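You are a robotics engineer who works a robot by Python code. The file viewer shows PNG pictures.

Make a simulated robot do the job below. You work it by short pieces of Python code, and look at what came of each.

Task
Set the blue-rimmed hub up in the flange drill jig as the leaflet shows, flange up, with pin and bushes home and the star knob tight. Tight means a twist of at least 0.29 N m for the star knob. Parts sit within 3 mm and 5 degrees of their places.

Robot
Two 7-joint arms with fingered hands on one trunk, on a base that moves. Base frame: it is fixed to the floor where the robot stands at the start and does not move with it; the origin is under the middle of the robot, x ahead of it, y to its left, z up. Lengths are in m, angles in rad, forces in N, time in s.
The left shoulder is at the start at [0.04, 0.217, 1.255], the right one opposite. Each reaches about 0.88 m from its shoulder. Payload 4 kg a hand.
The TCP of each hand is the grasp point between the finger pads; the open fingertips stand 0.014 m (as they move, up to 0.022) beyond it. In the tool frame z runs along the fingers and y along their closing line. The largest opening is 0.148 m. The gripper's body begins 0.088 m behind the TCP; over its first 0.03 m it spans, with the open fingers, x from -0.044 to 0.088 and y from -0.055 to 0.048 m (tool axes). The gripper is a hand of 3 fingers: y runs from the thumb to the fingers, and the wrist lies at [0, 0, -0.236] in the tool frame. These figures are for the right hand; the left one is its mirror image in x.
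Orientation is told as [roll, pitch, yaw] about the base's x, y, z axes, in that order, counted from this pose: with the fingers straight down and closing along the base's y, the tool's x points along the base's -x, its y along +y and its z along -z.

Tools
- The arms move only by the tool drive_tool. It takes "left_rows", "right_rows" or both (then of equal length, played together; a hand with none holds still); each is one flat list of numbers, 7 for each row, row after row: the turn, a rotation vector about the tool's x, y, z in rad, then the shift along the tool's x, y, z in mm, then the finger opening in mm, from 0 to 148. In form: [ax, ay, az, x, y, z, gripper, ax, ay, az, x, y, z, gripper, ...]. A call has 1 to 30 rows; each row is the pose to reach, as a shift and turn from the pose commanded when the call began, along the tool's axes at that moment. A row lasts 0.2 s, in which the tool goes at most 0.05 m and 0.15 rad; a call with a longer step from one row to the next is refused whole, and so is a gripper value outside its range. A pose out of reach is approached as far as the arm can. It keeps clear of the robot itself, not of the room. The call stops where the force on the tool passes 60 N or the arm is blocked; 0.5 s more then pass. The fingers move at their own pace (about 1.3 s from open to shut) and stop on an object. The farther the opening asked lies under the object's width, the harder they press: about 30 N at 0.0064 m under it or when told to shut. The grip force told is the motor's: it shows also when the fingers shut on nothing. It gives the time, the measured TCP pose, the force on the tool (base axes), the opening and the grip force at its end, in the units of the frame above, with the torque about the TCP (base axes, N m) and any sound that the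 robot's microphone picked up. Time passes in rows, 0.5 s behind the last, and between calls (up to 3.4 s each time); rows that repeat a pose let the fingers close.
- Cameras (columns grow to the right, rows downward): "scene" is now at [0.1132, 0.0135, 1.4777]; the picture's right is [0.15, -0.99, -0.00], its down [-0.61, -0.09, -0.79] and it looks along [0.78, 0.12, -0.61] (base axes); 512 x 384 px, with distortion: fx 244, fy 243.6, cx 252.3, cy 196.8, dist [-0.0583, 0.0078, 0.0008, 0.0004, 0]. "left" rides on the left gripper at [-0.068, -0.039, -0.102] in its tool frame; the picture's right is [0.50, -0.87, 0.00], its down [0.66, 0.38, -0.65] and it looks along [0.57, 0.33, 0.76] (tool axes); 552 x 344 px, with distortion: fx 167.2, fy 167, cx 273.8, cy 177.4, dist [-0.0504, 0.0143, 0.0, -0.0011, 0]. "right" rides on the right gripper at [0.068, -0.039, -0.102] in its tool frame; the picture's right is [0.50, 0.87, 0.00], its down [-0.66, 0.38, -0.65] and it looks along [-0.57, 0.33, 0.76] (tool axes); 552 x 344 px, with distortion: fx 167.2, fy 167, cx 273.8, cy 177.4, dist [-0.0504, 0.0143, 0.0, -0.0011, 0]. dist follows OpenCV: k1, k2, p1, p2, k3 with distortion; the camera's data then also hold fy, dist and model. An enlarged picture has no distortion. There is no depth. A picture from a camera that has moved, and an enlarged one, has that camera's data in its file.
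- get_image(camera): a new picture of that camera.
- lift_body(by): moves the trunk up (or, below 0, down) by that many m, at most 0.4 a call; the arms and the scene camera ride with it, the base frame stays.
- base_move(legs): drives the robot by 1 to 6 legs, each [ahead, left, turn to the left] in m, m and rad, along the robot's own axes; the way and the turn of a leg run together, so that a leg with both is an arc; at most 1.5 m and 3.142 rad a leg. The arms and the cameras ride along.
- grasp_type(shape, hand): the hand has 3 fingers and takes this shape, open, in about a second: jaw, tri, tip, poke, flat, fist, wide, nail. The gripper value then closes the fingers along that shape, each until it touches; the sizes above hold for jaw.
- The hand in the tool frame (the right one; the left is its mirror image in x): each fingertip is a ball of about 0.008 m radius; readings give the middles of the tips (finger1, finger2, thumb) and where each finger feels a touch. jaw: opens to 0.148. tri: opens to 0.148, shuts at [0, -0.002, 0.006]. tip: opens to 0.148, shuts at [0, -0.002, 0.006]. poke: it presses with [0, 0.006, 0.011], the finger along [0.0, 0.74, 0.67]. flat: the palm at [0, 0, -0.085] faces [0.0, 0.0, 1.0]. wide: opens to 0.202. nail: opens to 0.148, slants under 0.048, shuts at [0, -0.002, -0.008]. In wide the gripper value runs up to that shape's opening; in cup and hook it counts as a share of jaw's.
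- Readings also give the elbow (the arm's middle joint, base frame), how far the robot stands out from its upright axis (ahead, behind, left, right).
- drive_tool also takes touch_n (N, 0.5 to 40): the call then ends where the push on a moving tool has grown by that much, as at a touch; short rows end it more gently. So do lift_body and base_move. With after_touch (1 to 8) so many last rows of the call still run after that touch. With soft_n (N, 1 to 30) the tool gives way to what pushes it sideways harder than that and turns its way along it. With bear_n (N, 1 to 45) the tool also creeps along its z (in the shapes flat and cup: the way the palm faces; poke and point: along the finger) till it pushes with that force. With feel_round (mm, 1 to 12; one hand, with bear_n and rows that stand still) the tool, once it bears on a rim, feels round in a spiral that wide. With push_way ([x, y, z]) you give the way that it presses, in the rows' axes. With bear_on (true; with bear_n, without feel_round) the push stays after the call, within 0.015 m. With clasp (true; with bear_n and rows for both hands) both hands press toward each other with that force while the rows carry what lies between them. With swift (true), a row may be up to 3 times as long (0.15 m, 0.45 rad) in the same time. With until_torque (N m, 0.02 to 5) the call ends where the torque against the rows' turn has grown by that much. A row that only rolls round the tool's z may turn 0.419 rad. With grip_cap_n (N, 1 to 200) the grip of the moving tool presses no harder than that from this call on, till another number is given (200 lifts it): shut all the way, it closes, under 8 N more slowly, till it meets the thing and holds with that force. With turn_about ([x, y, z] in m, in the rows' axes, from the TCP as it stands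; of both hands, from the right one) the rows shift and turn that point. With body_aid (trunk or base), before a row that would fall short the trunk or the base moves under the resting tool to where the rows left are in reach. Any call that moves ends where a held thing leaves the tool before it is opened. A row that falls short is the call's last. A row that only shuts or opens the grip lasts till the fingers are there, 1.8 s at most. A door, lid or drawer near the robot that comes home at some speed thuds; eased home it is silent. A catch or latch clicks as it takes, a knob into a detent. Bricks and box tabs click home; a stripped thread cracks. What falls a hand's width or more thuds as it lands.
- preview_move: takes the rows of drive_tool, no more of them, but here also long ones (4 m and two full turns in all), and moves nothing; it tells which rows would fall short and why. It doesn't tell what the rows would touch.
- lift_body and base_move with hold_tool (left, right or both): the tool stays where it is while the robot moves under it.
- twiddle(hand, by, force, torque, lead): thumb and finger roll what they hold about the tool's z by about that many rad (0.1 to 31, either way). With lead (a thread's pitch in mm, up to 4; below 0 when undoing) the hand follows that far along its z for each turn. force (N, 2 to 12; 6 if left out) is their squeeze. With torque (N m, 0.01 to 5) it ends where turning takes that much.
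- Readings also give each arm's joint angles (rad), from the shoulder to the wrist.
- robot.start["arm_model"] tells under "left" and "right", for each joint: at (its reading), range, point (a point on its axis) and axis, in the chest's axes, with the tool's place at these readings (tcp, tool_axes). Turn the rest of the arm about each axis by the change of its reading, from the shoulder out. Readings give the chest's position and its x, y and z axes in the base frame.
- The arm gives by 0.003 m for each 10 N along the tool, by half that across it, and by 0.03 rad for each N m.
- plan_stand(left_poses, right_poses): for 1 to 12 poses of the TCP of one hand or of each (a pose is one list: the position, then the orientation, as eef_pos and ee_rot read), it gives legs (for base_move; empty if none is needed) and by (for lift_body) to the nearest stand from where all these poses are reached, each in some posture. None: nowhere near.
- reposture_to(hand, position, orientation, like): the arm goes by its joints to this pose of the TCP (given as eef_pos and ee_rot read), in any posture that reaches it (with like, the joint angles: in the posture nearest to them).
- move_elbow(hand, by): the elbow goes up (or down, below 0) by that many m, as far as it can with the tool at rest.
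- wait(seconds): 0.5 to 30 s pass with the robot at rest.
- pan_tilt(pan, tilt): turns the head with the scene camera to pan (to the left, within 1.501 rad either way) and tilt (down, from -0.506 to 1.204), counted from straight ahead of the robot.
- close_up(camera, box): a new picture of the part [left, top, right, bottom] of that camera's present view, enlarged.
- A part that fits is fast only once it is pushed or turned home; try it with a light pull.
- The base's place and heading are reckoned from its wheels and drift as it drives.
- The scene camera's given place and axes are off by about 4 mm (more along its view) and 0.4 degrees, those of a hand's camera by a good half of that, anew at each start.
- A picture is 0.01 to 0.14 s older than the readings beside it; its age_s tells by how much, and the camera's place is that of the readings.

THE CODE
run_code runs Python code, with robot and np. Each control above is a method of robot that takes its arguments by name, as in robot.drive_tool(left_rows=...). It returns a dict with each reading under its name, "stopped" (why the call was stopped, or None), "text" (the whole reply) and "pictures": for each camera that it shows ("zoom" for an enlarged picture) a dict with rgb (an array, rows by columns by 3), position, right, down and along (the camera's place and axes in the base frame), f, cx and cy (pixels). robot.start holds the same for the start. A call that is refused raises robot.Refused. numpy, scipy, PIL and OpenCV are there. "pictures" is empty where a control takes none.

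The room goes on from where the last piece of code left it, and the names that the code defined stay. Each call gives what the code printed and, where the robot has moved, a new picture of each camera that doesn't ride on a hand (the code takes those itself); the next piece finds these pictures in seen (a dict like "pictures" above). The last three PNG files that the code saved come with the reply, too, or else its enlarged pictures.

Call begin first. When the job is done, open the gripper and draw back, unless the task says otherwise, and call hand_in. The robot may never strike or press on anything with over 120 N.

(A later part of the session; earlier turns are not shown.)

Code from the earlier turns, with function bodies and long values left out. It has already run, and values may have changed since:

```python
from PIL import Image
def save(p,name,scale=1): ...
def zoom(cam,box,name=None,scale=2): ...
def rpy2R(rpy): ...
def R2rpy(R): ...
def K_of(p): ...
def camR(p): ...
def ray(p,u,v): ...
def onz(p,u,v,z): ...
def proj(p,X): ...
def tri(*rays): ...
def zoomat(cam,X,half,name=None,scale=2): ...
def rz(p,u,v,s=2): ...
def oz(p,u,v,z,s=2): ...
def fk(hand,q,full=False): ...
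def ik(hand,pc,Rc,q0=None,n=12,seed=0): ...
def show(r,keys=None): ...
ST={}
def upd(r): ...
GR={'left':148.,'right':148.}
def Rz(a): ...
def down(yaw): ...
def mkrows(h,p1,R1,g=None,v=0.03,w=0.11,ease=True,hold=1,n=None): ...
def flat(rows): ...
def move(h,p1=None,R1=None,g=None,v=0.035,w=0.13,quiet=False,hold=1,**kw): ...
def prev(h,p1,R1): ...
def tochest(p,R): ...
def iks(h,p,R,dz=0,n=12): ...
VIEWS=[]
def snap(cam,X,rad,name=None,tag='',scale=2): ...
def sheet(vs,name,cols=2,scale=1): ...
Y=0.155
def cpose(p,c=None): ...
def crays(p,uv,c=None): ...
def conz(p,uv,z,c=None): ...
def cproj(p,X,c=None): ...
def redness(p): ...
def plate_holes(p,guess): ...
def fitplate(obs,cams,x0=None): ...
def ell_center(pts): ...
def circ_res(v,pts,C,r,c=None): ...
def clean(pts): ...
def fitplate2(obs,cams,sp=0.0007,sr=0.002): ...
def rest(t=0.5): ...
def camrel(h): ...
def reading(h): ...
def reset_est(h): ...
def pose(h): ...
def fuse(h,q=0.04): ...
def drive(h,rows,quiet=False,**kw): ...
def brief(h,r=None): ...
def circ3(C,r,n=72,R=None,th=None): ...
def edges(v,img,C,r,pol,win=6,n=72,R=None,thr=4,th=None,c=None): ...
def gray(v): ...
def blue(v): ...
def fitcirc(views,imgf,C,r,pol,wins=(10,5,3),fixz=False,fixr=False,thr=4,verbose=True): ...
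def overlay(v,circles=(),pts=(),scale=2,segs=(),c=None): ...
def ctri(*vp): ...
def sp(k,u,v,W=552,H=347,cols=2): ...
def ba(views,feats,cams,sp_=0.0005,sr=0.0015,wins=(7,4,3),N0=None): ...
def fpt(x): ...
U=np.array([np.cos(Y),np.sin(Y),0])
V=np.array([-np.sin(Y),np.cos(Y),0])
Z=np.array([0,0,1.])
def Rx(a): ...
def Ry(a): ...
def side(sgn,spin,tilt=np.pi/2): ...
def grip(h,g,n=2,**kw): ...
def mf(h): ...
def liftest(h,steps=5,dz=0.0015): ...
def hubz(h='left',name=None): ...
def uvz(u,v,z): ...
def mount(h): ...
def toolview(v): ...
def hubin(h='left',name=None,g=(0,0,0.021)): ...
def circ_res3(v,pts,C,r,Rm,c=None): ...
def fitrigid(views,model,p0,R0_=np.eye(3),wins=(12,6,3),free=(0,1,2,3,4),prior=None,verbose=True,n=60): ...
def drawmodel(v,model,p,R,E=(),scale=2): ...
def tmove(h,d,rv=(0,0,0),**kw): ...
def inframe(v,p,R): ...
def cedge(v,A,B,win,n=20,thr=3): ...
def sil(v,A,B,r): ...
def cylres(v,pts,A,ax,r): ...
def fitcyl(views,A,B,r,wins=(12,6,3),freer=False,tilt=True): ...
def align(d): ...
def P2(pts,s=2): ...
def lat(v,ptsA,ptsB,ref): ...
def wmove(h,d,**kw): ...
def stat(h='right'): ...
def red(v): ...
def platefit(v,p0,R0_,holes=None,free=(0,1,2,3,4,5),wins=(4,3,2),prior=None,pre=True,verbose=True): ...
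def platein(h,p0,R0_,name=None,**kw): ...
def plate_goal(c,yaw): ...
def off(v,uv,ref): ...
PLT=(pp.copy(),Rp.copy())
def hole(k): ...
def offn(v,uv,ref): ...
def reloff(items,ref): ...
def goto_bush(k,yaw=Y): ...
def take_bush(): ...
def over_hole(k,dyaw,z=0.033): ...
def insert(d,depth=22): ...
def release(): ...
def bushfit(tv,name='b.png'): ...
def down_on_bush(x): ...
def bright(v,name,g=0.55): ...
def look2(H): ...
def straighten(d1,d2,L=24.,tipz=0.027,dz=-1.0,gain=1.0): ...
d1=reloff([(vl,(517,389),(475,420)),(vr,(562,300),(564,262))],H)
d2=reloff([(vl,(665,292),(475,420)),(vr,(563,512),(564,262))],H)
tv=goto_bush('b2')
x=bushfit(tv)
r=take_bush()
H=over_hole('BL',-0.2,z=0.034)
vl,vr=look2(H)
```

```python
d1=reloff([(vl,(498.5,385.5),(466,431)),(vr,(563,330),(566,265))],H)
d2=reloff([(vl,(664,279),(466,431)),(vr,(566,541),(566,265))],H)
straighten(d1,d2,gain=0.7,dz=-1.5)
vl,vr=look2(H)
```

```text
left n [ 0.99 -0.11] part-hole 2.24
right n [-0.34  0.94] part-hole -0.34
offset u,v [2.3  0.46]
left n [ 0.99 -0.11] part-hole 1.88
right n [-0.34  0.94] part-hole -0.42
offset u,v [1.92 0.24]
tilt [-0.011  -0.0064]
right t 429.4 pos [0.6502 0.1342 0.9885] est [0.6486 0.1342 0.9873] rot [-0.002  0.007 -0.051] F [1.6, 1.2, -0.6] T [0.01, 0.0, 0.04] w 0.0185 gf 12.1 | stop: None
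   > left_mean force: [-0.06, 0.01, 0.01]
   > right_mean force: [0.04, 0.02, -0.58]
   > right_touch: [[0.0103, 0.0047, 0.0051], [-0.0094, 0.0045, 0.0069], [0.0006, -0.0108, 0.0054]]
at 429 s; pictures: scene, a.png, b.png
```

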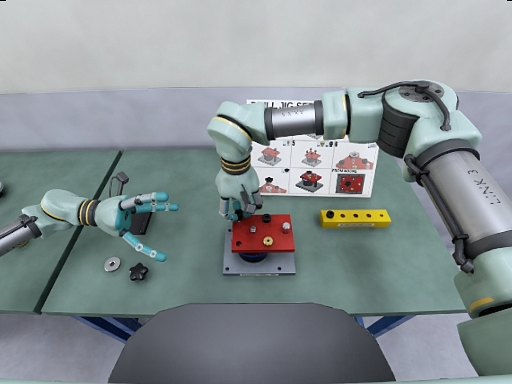

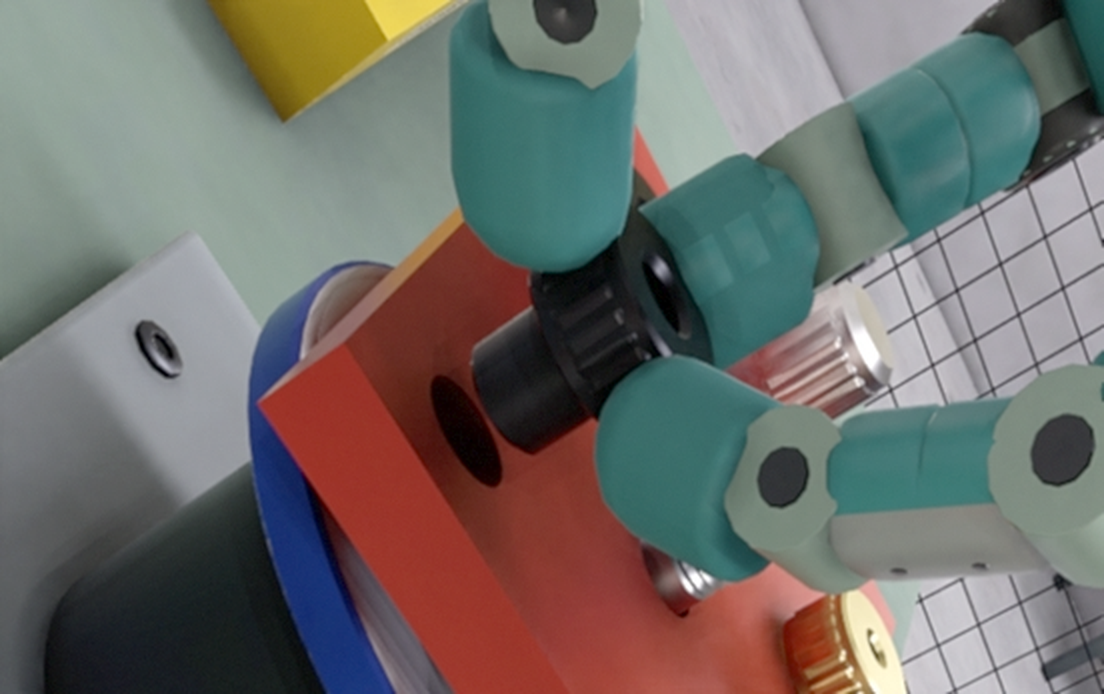

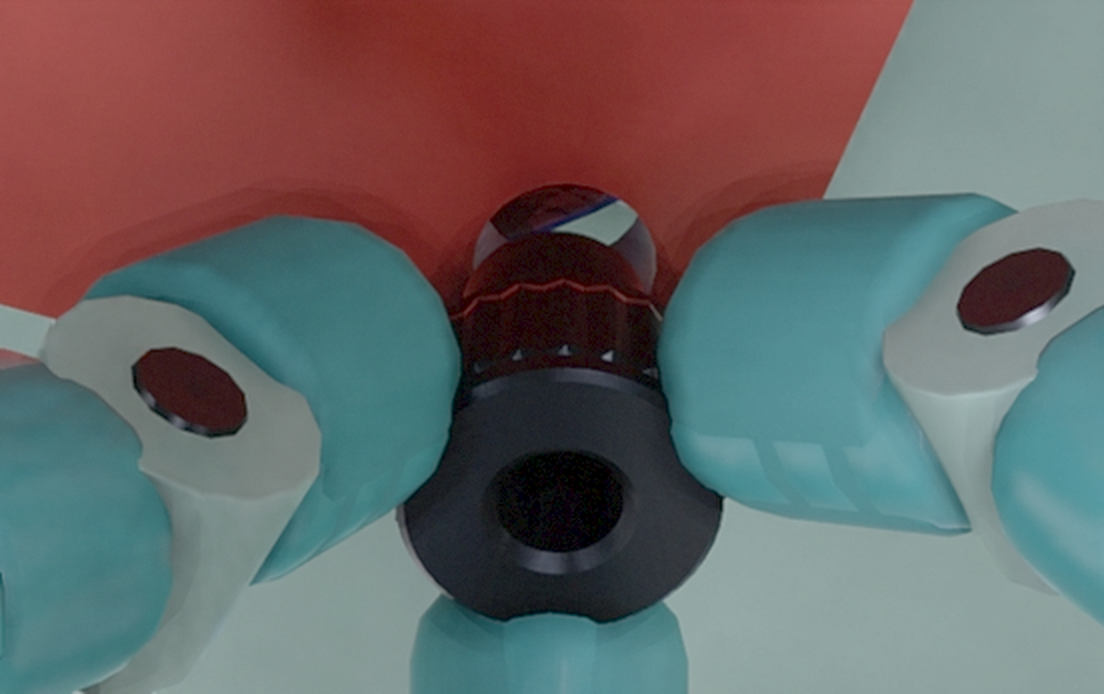

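```python
d1=reloff([(vl,(504,400.5),(466,431)),(vr,(556,305),(564,262))],H)
r=insert(d1)
assert r['stopped'] and ST['right_eef_pos'][2]<0.972
release()
vl=snap('left',H+[0,0,0.01],0.03,'c.png')
tv=goto_bush('b1'); x=bushfit(tv)
r=down_on_bush(x+[0.0004,-0.0008,0,0])
assert r['stopped'] and ST['right_eef_pos'][2]<0.901
r=take_bush()
assert not r['stopped'] and 0.015<ST['right_width']<0.022
move('left',uvz(0.57,0.20,1.01),side(-1,0,1.4),quiet=True)
ROFF=np.array([-0.001,0.0,0])
H=over_hole('FL',-0.2,z=0.034)
vl,vr=look2(H)
```

```text
left n [ 0.99 -0.11] part-hole 0.5
right n [-0.34  0.94] part-hole -0.7
offset u,v [ 0.44 -0.59]
right t 434.4 pos [0.6494 0.1349 0.9695] est [0.6494 0.1349 0.9695] rot [-0.002  0.007 -0.051] F [0.3, 0.2, 2.2] T [0.01, -0.03, 0.03] w 0.0185 gf 12.2 | stop: stopped in row 17 (right hand): the force on the tool changed by as much as was asked; the commanded pose now lies on the row's line, as far along as the tool got
   > right_touch: [[0.0095, 0.0052, 0.0064], [-0.0085, 0.0047, 0.0058], [0.0014, -0.011, 0.0048]]
   > stopped in row 17 (right hand): the force on the tool changed by as much as was asked; the commanded pose now lies on the row's line, as far along as the tool got
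   tips [[0.0201, 0.0112, 0.0061], [-0.0194, 0.0106, 0.006], [0.0002, -0.0221, 0.006]]
circle [-0.      0.002   0.022   0.0109] n [59] med 0.2
right t 448.0 pos [ 0.7541 -0.1182  0.8979] est [ 0.7541 -0.1182  0.8979] rot [0.    0.005 0.154] F [-0.5, -0.1, 2.0] T [0.02, -0.03, 0.0] w 0.0322 gf 0.0 | stop: stopped in row 11 (right hand): the force on the tool changed by as much as was asked; the commanded pose now lies on the row's line, as far along as the tool got
   > right_touch: [-, [-0.0195, 0.0103, 0.0146], -]
   > stopped in row 11 (right hand): the force on the tool changed by as much as was asked; the commanded pose now lies on the row's line, as far along as the tool got
right t 450.5 pos [ 0.7537 -0.118   0.8982] est [ 0.754  -0.118   0.8984] rot [-0.002  0.003  0.154] F [1.3, 0.7, -0.3] T [-0.01, -0.01, 0.01] w 0.0179 gf 11.7 | stop: None
   > left_mean force: [-0.04, 0.21, -0.12]
   > right_mean force: [0.52, 0.52, 0.23]
   > right_touch: [[0.01, 0.0052, 0.0057], [-0.0103, 0.0045, 0.0055], [-0.0004, -0.011, 0.0053]]
   tips [[0.014, 0.008, 0.006], [-0.0137, 0.008, 0.0064], [-0.0005, -0.0158, 0.0049]]
right t 454.1 pos [ 0.7537 -0.1188  0.9313] est [ 0.7539 -0.118   0.9326] rot [-0.002  0.005  0.154] F [0.0, -0.5, -0.6] T [0.0, -0.01, 0.0] w 0.0181 gf 8.2 | stop: None
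   > left_mean force: [-0.21, -0.09, -0.04]
   > right_mean force: [0.18, -0.4, -0.68]
   > right_touch: [[0.0098, 0.004, 0.0049], [-0.0105, 0.0056, 0.0058], [-0.0004, -0.0122, 0.0054]]
right t 463.3 pos [0.5783 0.1225 0.9863] est [0.5788 0.1238 0.988 ] rot [ 0.     0.    -0.048] F [-0.1, -0.1, -0.4] T [0.02, 0.01, 0.0] w 0.0193 gf 11.9 | stop: None
   > left_mean force: [0.1, -0.13, 0.23]
   > right_mean force: [0.31, 0.58, -0.64]
   > right_touch: [[0.0101, 0.0053, 0.0049], [-0.0092, 0.0052, 0.0063], [-0.0001, -0.0112, 0.0046]]
at 463 s; pictures: scene, c.png, a.png, b.png
```

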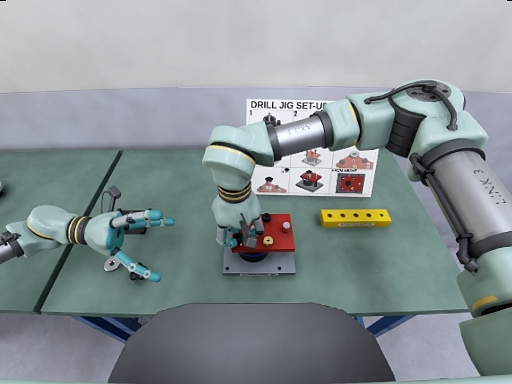

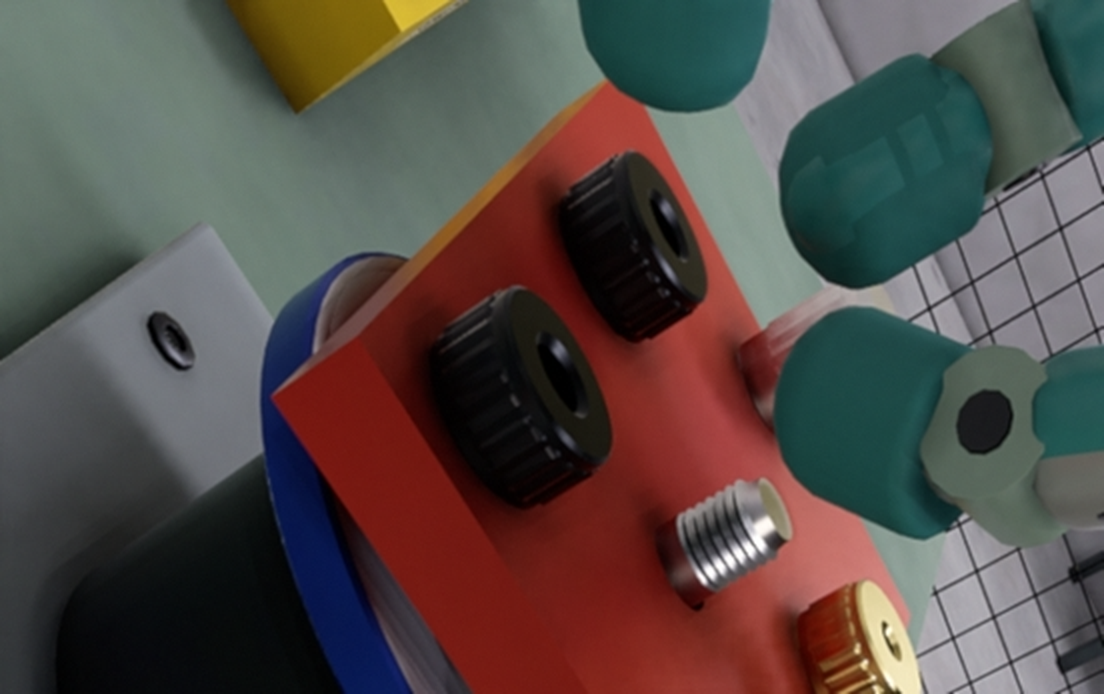

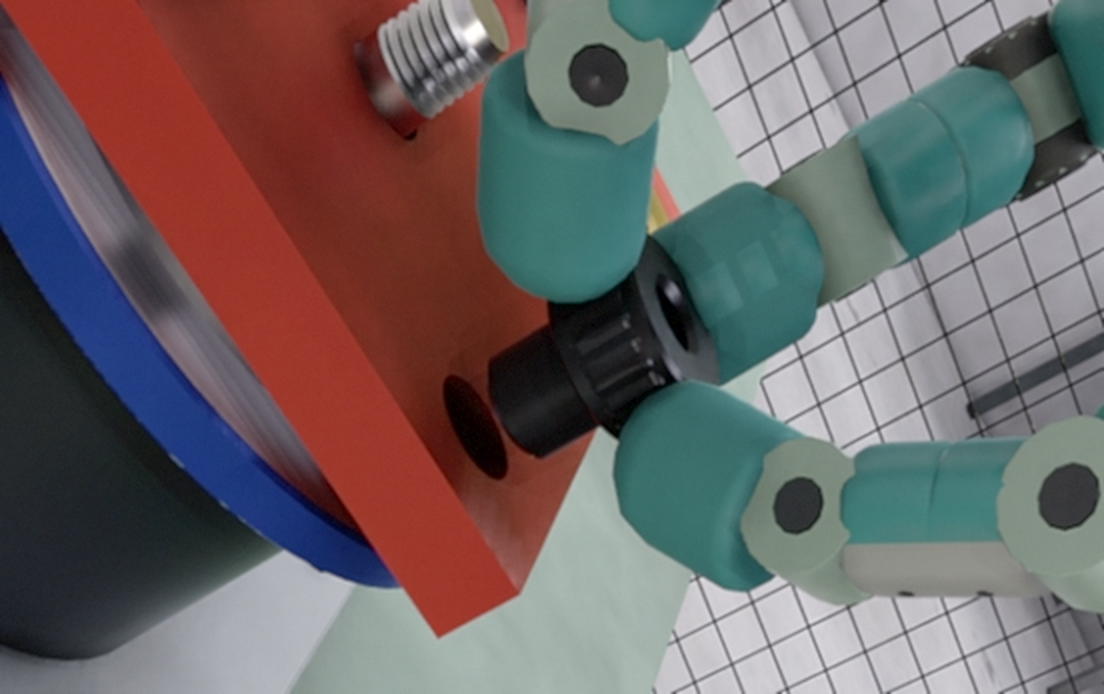

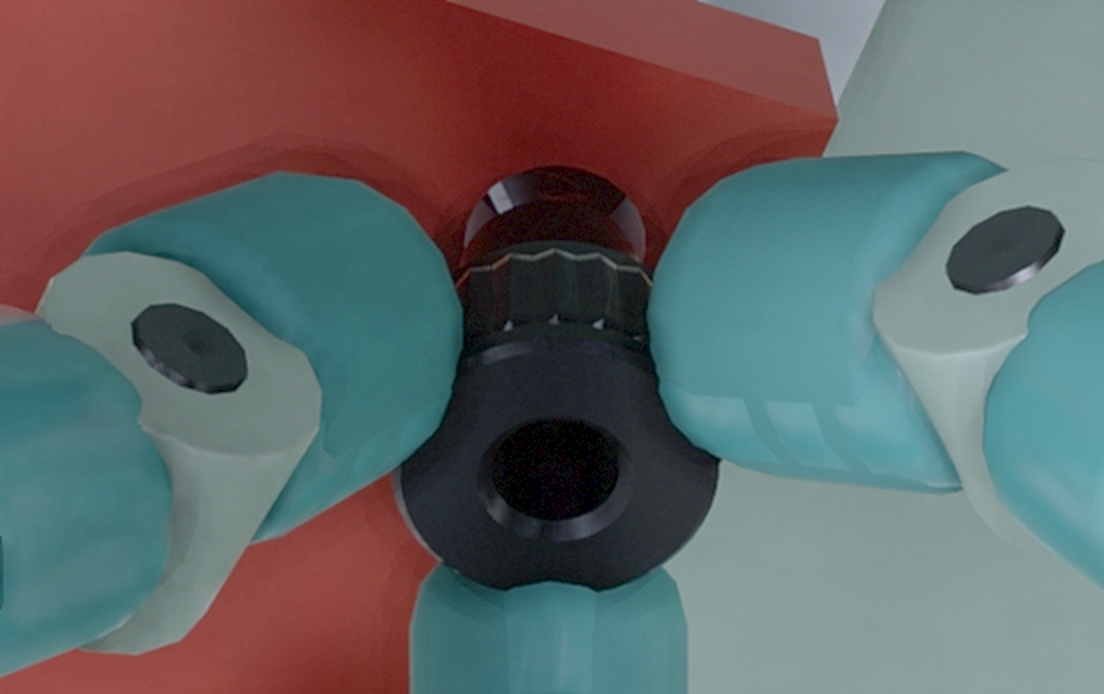

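```python
d1=reloff([(vl,(517,408),(476,427)),(vr,(555,270),(555,243))],H)
d2=reloff([(vl,(677,313),(476,427)),(vr,(556,480),(555,243))],H)
straighten(d1,d2,gain=0.7,dz=-1.0)
vl,vr=look2(H)
```

```text
left n [ 0.98 -0.2 ] part-hole -0.57
right n [-0.34  0.94] part-hole -0.04
offset u,v [-0.64 -0.27]
left n [ 0.98 -0.2 ] part-hole -0.61
right n [-0.33  0.94] part-hole -0.23
offset u,v [-0.73 -0.5 ]
tilt [-0.0026 -0.0068]
right t 464.3 pos [0.5795 0.1233 0.9865] est [0.5794 0.1241 0.9869] rot [-0.008  0.    -0.046] F [-0.3, 0.1, 0.5] T [0.03, -0.02, 0.0] w 0.0193 gf 12.2 | stop: None
   > left_mean force: [-0.19, 0.19, 0.3]
   > right_mean force: [0.29, 0.03, -0.46]
   > right_touch: [[0.0105, 0.0046, 0.0049], [-0.0106, 0.0046, 0.0057], [-0.0003, -0.0108, 0.005]]
at 464 s; pictures: scene, a.png, b.png
```

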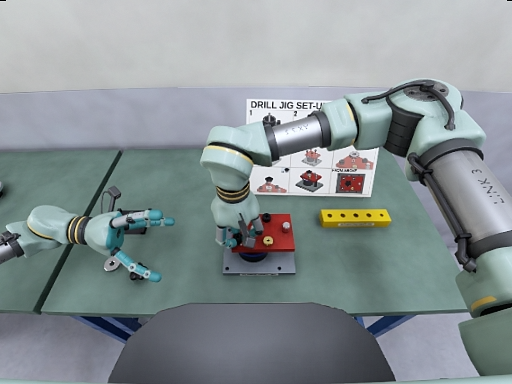

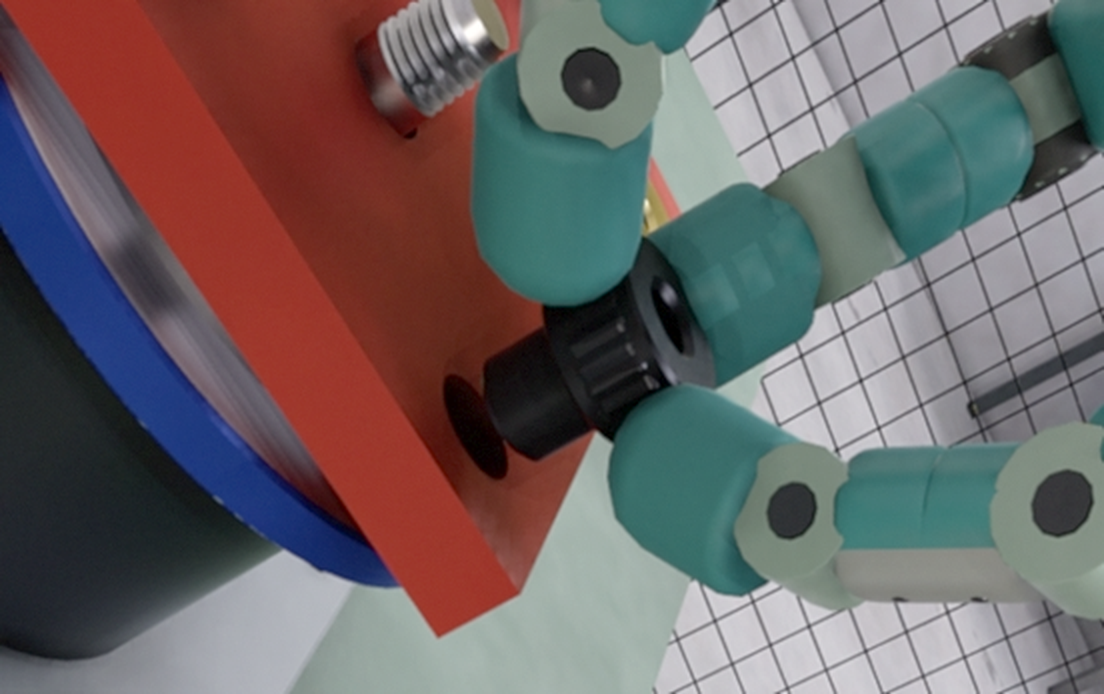

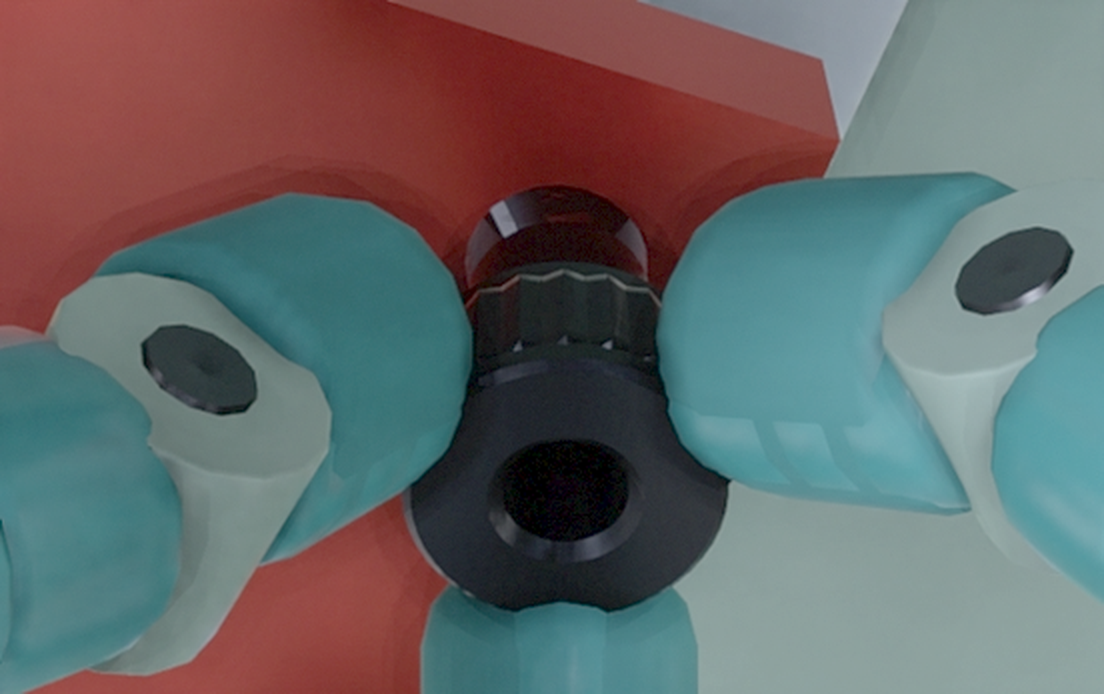

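```python
d1=reloff([(vl,(512,411),(476,427)),(vr,(563,290),(557,262))],H)
r=insert(d1)
assert r['stopped'] and ST['right_eef_pos'][2]<0.972
release()
wmove('right',[0,0,40],quiet=True)
move('right',uvz(0.60,-0.2,1.08),down(Y+0.5),quiet=True)
snap('left',PLT[0]+[0,0,0.0],0.05,'a.png')
WS=np.array([0.52,0.467,0.857]); KN=np.array([0.504,0.372,0.884])
move('left',uvz(0.58,0.33,1.08),down(Y),quiet=True)
vw=[];vk=[]
for p,yaw in [(uvz(0.58,0.34,0.95),0.0),(uvz(0.58,0.34,0.95),1.4),(uvz(0.57,0.34,0.95),2.8)]:
    move('left',p,down(Y+yaw),hold=2,quiet=True)
    vw.append(snap('left',WS,0.03)); vk.append(snap('left',KN-[0,0,0.01],0.04))
sheet([x for ab in zip(vw,vk) for x in ab],'b.png')
snap('scene',(WS+KN)/2,0.06,'c.png');
```

```text
left n [ 0.98 -0.2 ] part-hole -0.57
right n [-0.32  0.95] part-hole 0.46
offset u,v [-0.52  0.31]
right t 469.2 pos [0.5795 0.1245 0.9682] est [0.5795 0.1245 0.9682] rot [-0.007 -0.001 -0.047] F [0.2, -0.5, 0.9] T [0.04, -0.02, 0.0] w 0.0194 gf 12.2 | stop: stopped in row 17 (right hand): the force on the tool changed by as much as was asked; the commanded pose now lies on the row's line, as far along as the tool got
   > right_touch: [[0.0104, 0.0042, 0.0046], [-0.0089, 0.0054, 0.0054], [-0.0001, -0.0104, 0.0054]]
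   > stopped in row 17 (right hand): the force on the tool changed by as much as was asked; the commanded pose now lies on the row's line, as far along as the tool got
   tips [[0.0195, 0.0092, 0.0049], [-0.0175, 0.01, 0.0058], [-0.0001, -0.0198, 0.0051]]
at 490 s; pictures: scene, a.png, b.png, c.png
```

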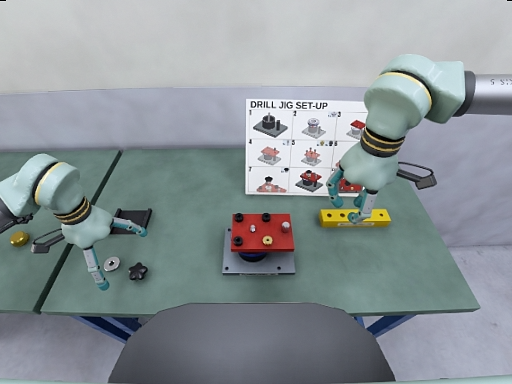

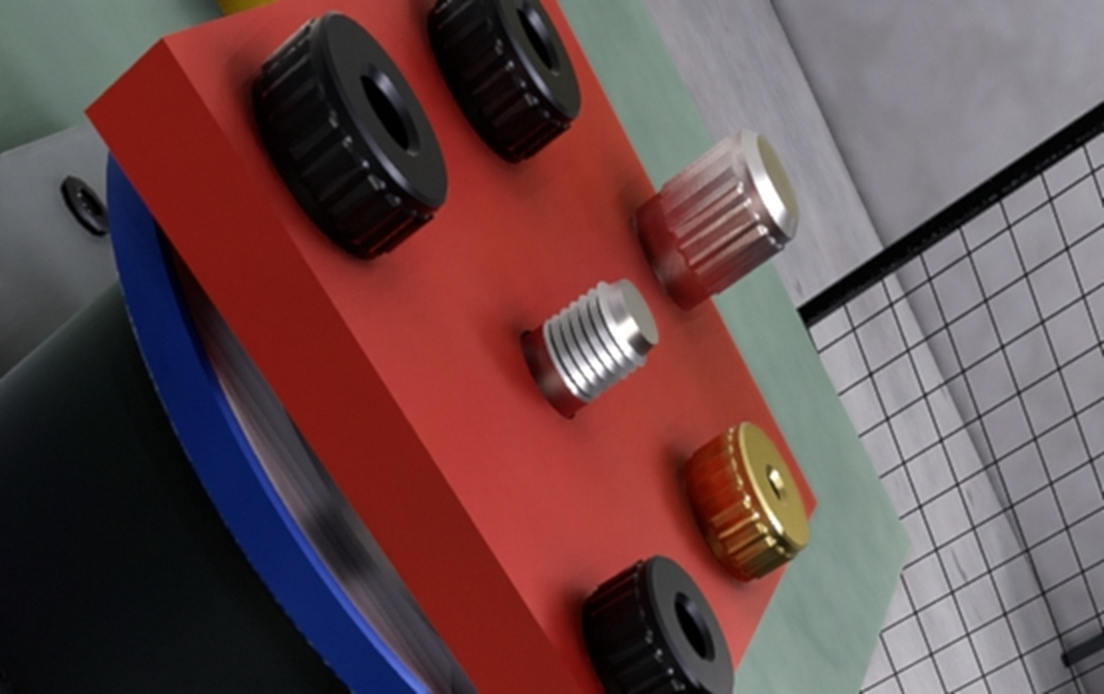

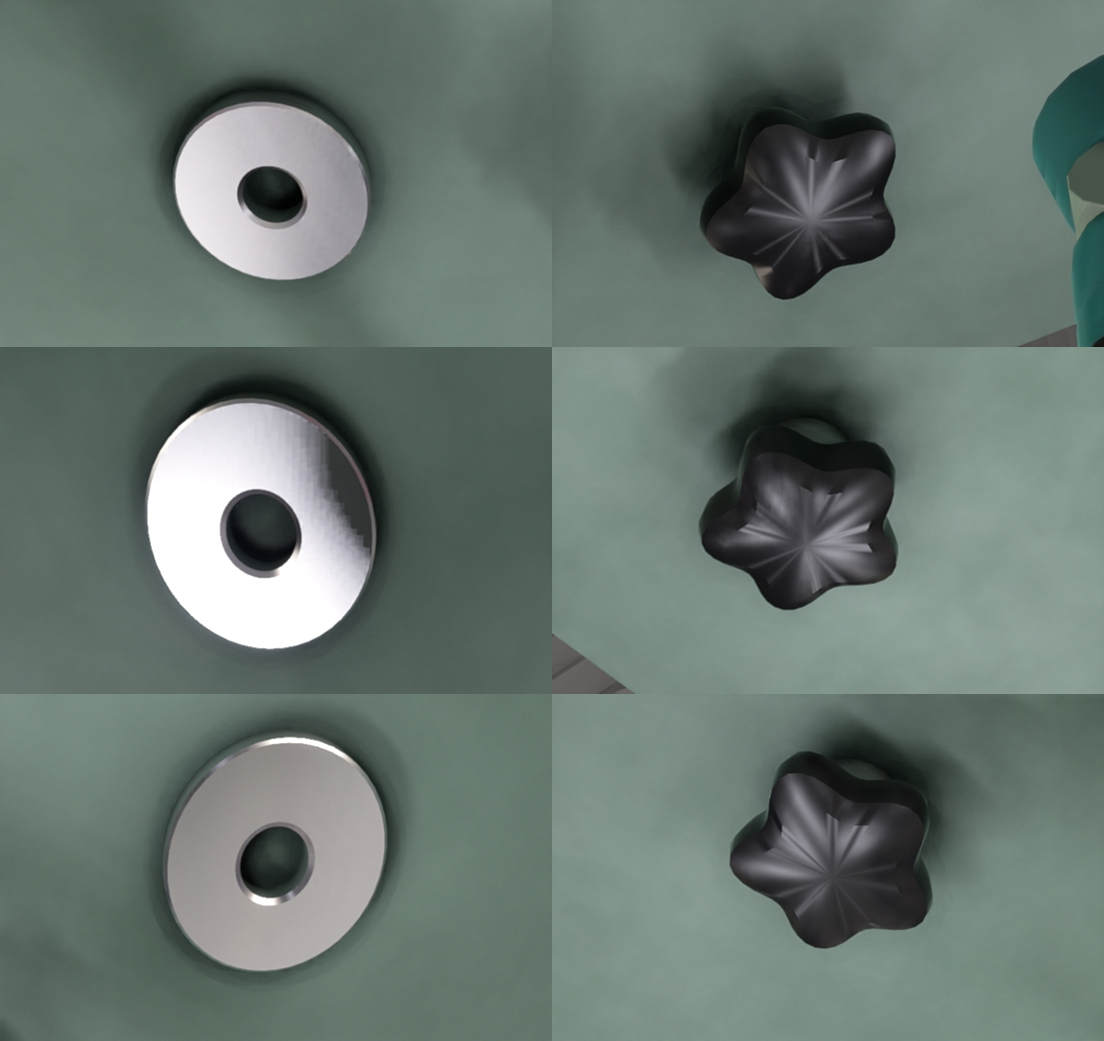

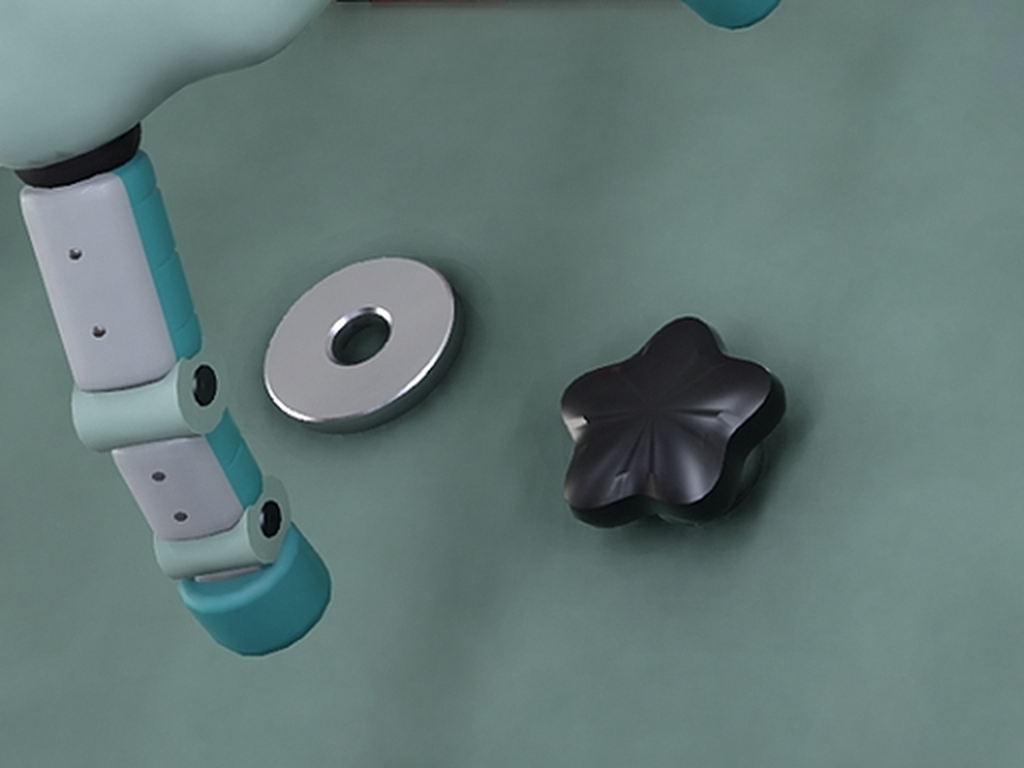

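```python
vsc=VIEWS[-1]
X,e=ctri((vw[0],(272,197)),(vw[1],sp(2,260,533)),(vw[2],sp(4,275,863))); print(X,e)
wo,E=fitcirc(vw,gray,X,0.0195,-1,wins=(20,8,4))
wi,E=fitcirc(vw,gray,X,0.0068,1,wins=(10,6,4))
Xk,e=ctri((vk[0],sp(1,811,220)),(vk[1],sp(3,808,548)),(vk[2],sp(5,832,881))); print('knob',Xk,e)
for i,pts in {0:[(783,298),(893,245),(890,135),(765,127),(707,235)],2:[(825,947),(928,918),(920,820),(795,775),(731,862)]}.items():
    Q=conz(vk[i],[sp(2*i+1,*p) for p in pts],Xk[2]-0.003)[:,:2]-Xk[:2]
    print(np.linalg.norm(Q,axis=1)*1000,np.degrees(np.arctan2(Q@V[:2],Q@U[:2])))
move('left',uvz(0.585,0.36,0.93),down(Y+2.8),hold=2,quiet=True)
snap('left',KN-[0,0,0.015],0.04,'a.png')
snap('right',(KN+WS)/2,0.04,'b.png');
```

```text
[0.5179 0.4693 0.8581] [0.00010835656650985234, 0.0004712270426606554, 0.00045198342136029847]
circle [0.518  0.4692 0.8585 0.0205] n [72, 72, 72] med 0.91
circle [0.518  0.4694 0.8572 0.0066] n [72, 72, 72] med 0.77
knob [0.5018 0.377  0.8852] [0.0002640569250378294, 0.0006007192356258953, 0.0008482246995049784]
[23.2717 23.9273 24.0254 24.4136 23.8208] [ 145.2855 -139.8807  -68.3076    2.2914   73.0849]
[20.4171 23.9789 25.5056 24.9119 22.2606] [ -62.2777   11.8729   74.17    139.5932 -149.3792]
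at 490 s; pictures: scene, a.png, b.png
```

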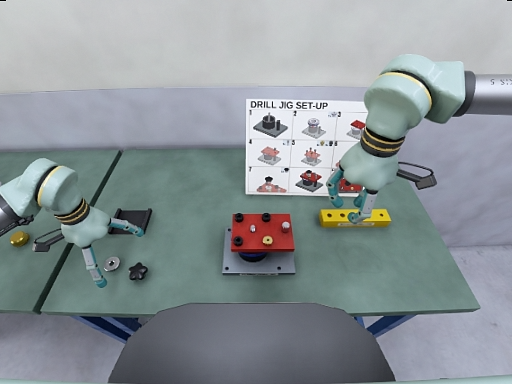

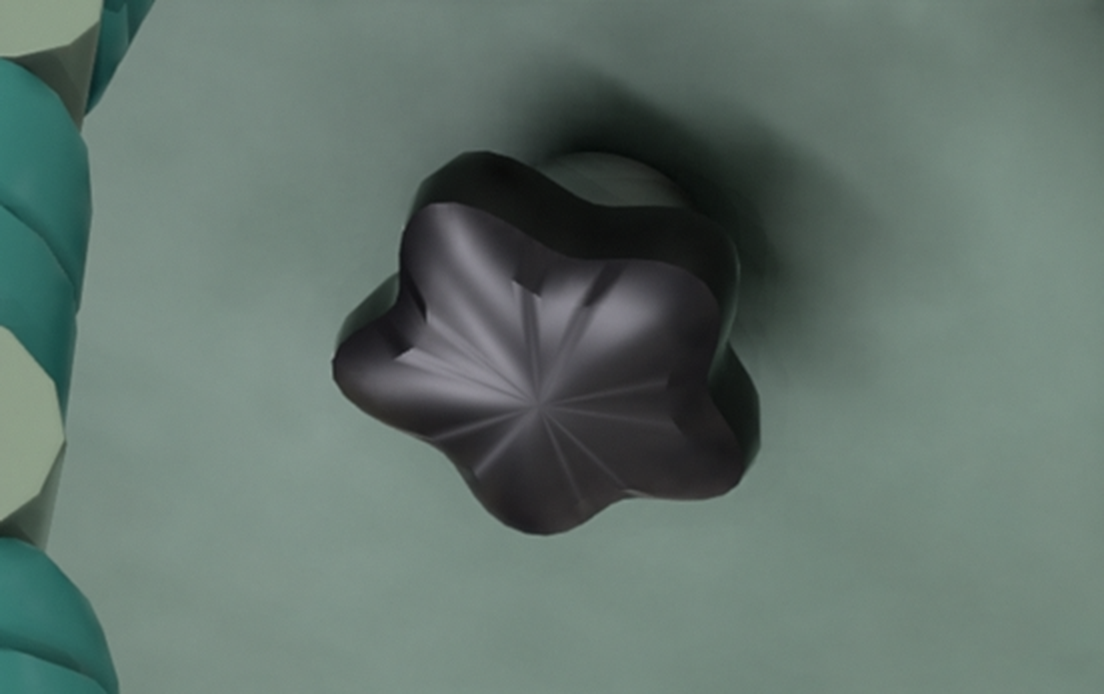

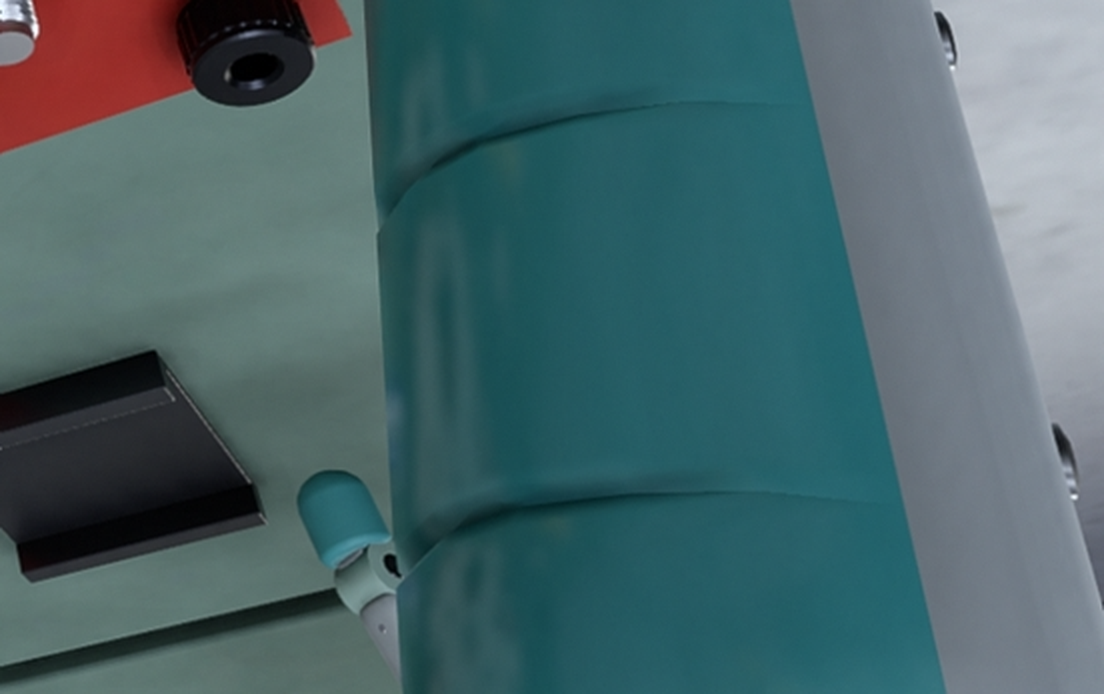

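```python
WS=np.array([0.518,0.4693,0.858]); KN=Xk.copy()
move('left',WS+[0,0,0.07],down(Y+np.pi),g=54,quiet=True)
move('left',WS+[0,0,0.024],down(Y+np.pi),v=0.015,hold=3,quiet=True)
tv=toolview(snap('left',WS,0.035))
x,E=fitcirc([tv],gray,np.array([0,0,0.024]),0.0205,-1,wins=(15,8,4),fixr=True)
x2,E=fitcirc([tv],gray,np.array([0,0,0.024]),0.0205,-1,wins=(15,8,4),fixz=True)
Image.fromarray(overlay(tv,[x,[0,0,0.024,0.003]],E)).save('a.png')
tmove('left',[x2[0]*1000,x2[1]*1000,12],v=0.005,touch_n=3,quiet=True)
r=tmove('left',[0,0,10],v=0.001,touch_n=2.5)
snap('left',WS,0.035,'b.png'); print(ST['left_fingertips'])
```

```text
circle [-0.0023 -0.0008  0.0218  0.0205] n [72] med 0.61
circle [-0.001  -0.0001  0.024   0.0209] n [72] med 0.61
left t 497.6 pos [0.5172 0.4688 0.8635] est [0.5172 0.4688 0.8635] rot [-0.001 -0.002 -2.986] F [0.5, -0.3, 1.3] T [-0.05, -0.01, -0.01] w 0.0543 gf 0.1 | stop: stopped in row 10 (left hand): the force on the tool changed by as much as was asked; the commanded pose now lies on the row's line, as far along as the tool got
   > left_touch: [[-0.0296, 0.0183, 0.0152], [0.0307, 0.0173, 0.0145], -]
   > stopped in row 10 (left hand): the force on the tool changed by as much as was asked; the commanded pose now lies on the row's line, as far along as the tool got
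[[-0.0304, 0.0181, 0.0063], [0.0301, 0.0174, 0.0053], [-0.0003, -0.0348, 0.0062]]
at 498 s; pictures: scene, a.png, b.png
```

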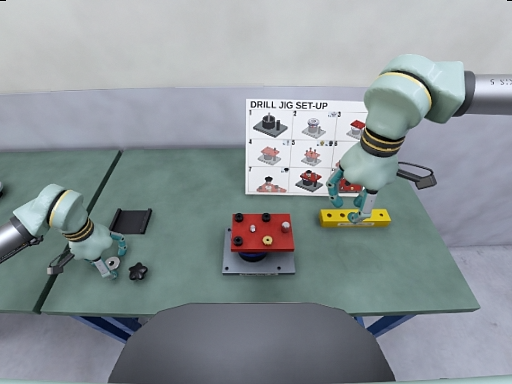

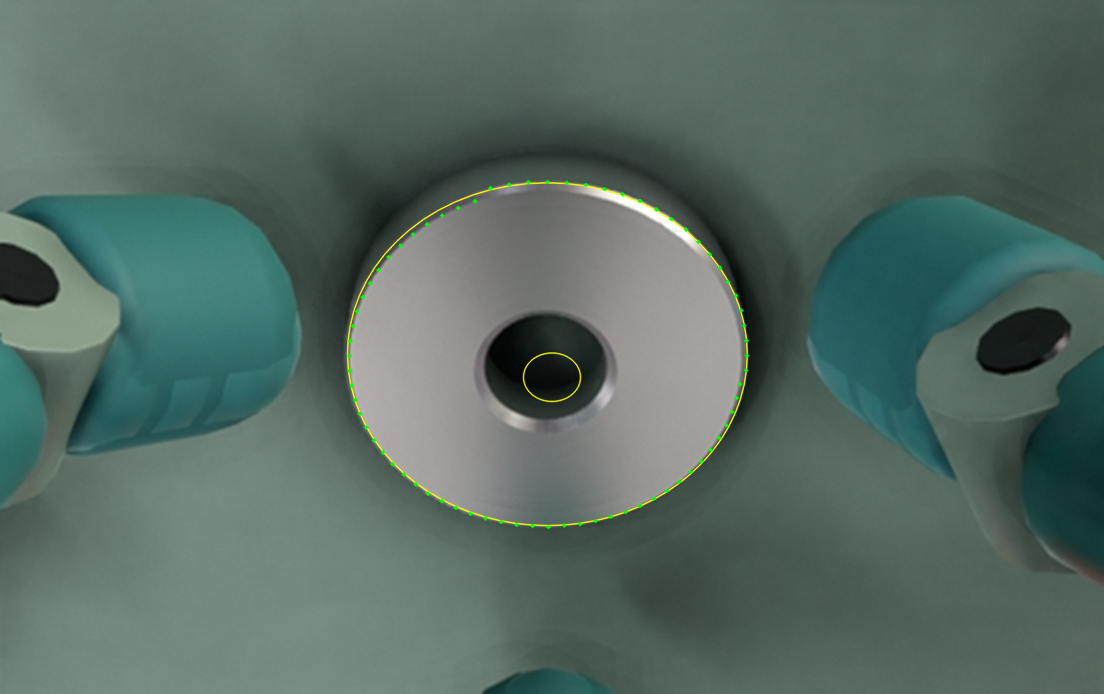

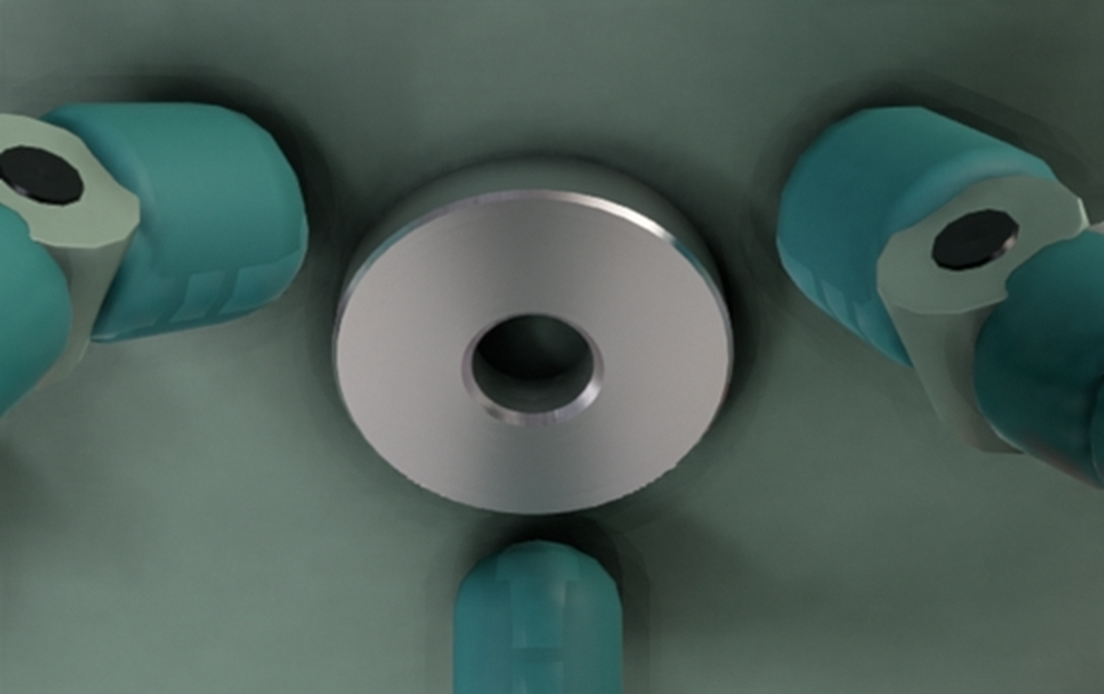

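```python
grip('left',0,6,grip_cap_n=6,bear_n=2)
r=wmove('left',[0,0,10],v=0.002,hold=3)
p,R=pose('left')
tv=toolview(snap('left',p+R@[0,0,0.008],0.035,'a.png')); print(ST['left_fingertips'])
x,E=fitcirc([tv],gray,np.array([0,0,0.008]),0.0205,-1,wins=(15,8,4),fixr=True)
snap('scene',WS,0.04,'b.png');
```

```text
left t 500.4 pos [0.5172 0.4687 0.864 ] est [0.5172 0.4687 0.864 ] rot [-0.002 -0.002 -2.986] F [0.8, -0.4, 2.4] T [0.02, 0.0, 0.01] w 0.0377 gf 4.8 | stop: None
   > left_mean force: [-0.2, -0.47, 2.49]
   > left_touch: [[-0.0187, 0.0111, 0.0081], [0.0177, 0.0111, 0.0081], [0.0006, -0.0199, 0.0079]]
   > right_mean force: [0.17, 0.08, 0.15]
   tips [[-0.0227, 0.0141, 0.0058], [0.0236, 0.0135, 0.0068], [0.0, -0.0247, 0.0058]]
left t 502.3 pos [0.5185 0.4696 0.8748] est [0.5185 0.4696 0.8748] rot [-0.002 -0.002 -2.986] F [0.1, -0.1, 0.5] T [-0.03, 0.01, -0.03] w 0.0174 gf 0.0 | stop: stopped in row 8 (left hand): the held thing left the tool; the commanded pose is now the measured one
   > stopped in row 8 (left hand): the held thing left the tool; the commanded pose is now the measured one
[[-0.016, 0.0089, 0.006], [0.0154, 0.0086, 0.0056], [-0.0002, -0.016, 0.0057]]
circle [-0.0017 -0.0011  0.0126  0.0205] n [35] med 0.2
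at 502 s; pictures: scene, a.png, b.png
```

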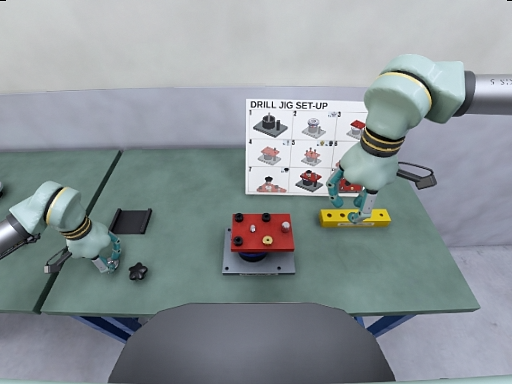

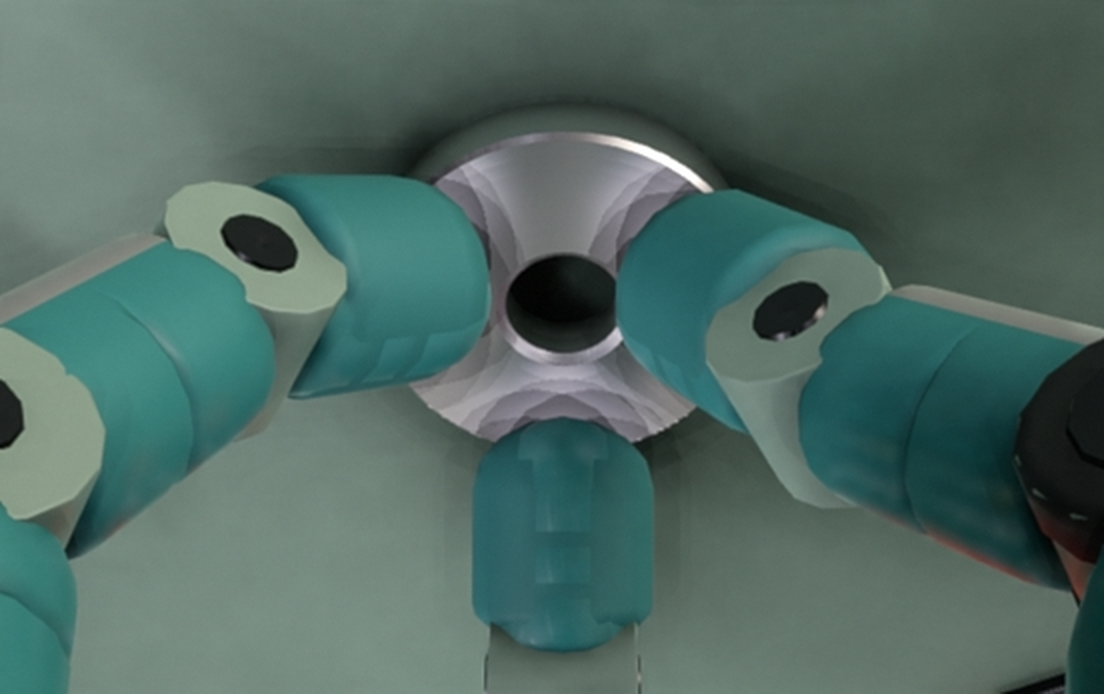

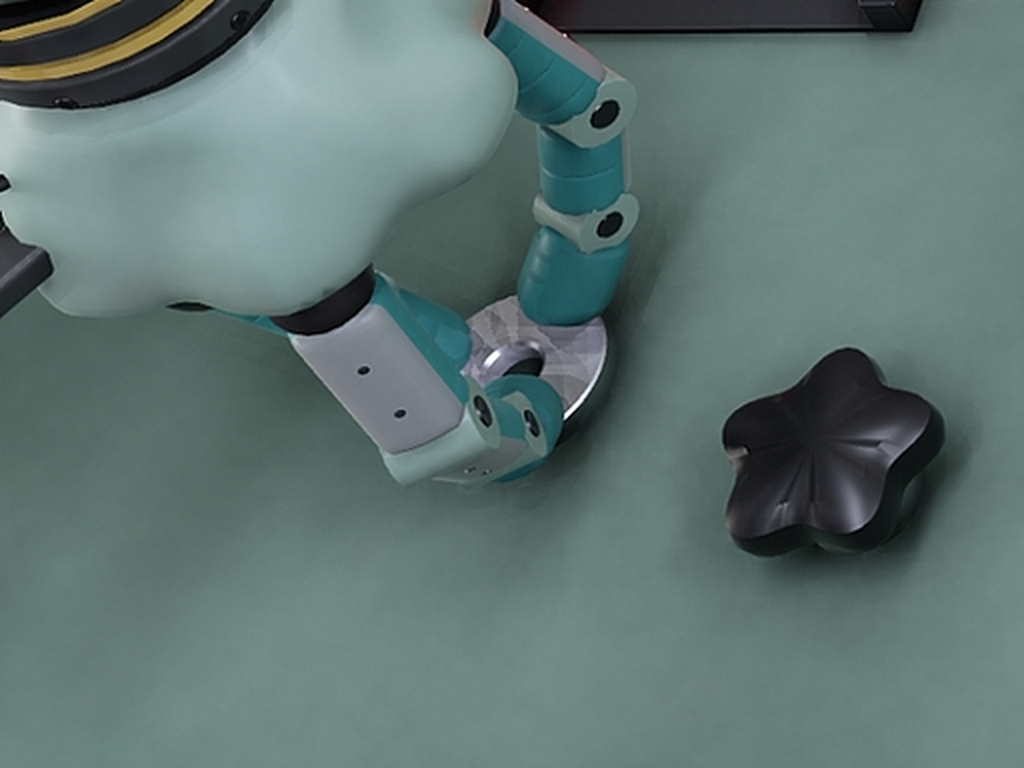

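```python
wmove('left',[0,0,50],v=0.02,quiet=True)
r=upd(robot.grasp_type(shape='nail',hand='left')); GR['left']=148; brief('left',r); print(r['left_fingertips'])
for g in (60,48,42,36):
    grip('left',g,2,quiet=True,grip_cap_n=200); print(g,ST['left_width'])
grip('left',48,2,quiet=True)
p,R=pose('left')
snap('left',p+R@[0,0,0.008],0.05,'a.png'); snap('scene',p,0.04,'b.png'); snap('right',p,0.04,'c.png');
```

```text
left t 504.6 pos [0.517  0.4693 0.9231] est [0.5177 0.4696 0.9237] rot [-0.002 -0.002 -2.986] F [0.4, -0.7, 0.6] T [-0.04, 0.0, 0.0] w 0.1391 gf 0.1 | stop: None
[[-0.0661, 0.0398, 0.0084], [0.0654, 0.0379, 0.0081], [0.0009, -0.0774, 0.0067]]
   tips [[-0.0314, 0.0181, -0.0008], [0.0322, 0.0172, -0.0011], [-0.0003, -0.0377, -0.0015]]
60 0.0585
   tips [[-0.027, 0.0148, -0.0094], [0.0275, 0.0151, -0.0082], [0.0003, -0.0325, -0.0081]]
48 0.0481
   tips [[-0.0245, 0.0136, -0.0094], [0.0243, 0.0142, -0.0083], [-0.0001, -0.0282, -0.0077]]
42 0.0408
   tips [[-0.0211, 0.0123, -0.0097], [0.0207, 0.0112, -0.0082], [-0.0007, -0.025, -0.0078]]
36 0.0342
   tips [[-0.0282, 0.0164, -0.0077], [0.028, 0.0164, -0.0084], [-0.0001, -0.0323, -0.0073]]
at 511 s; pictures: scene, a.png, b.png, c.png
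```

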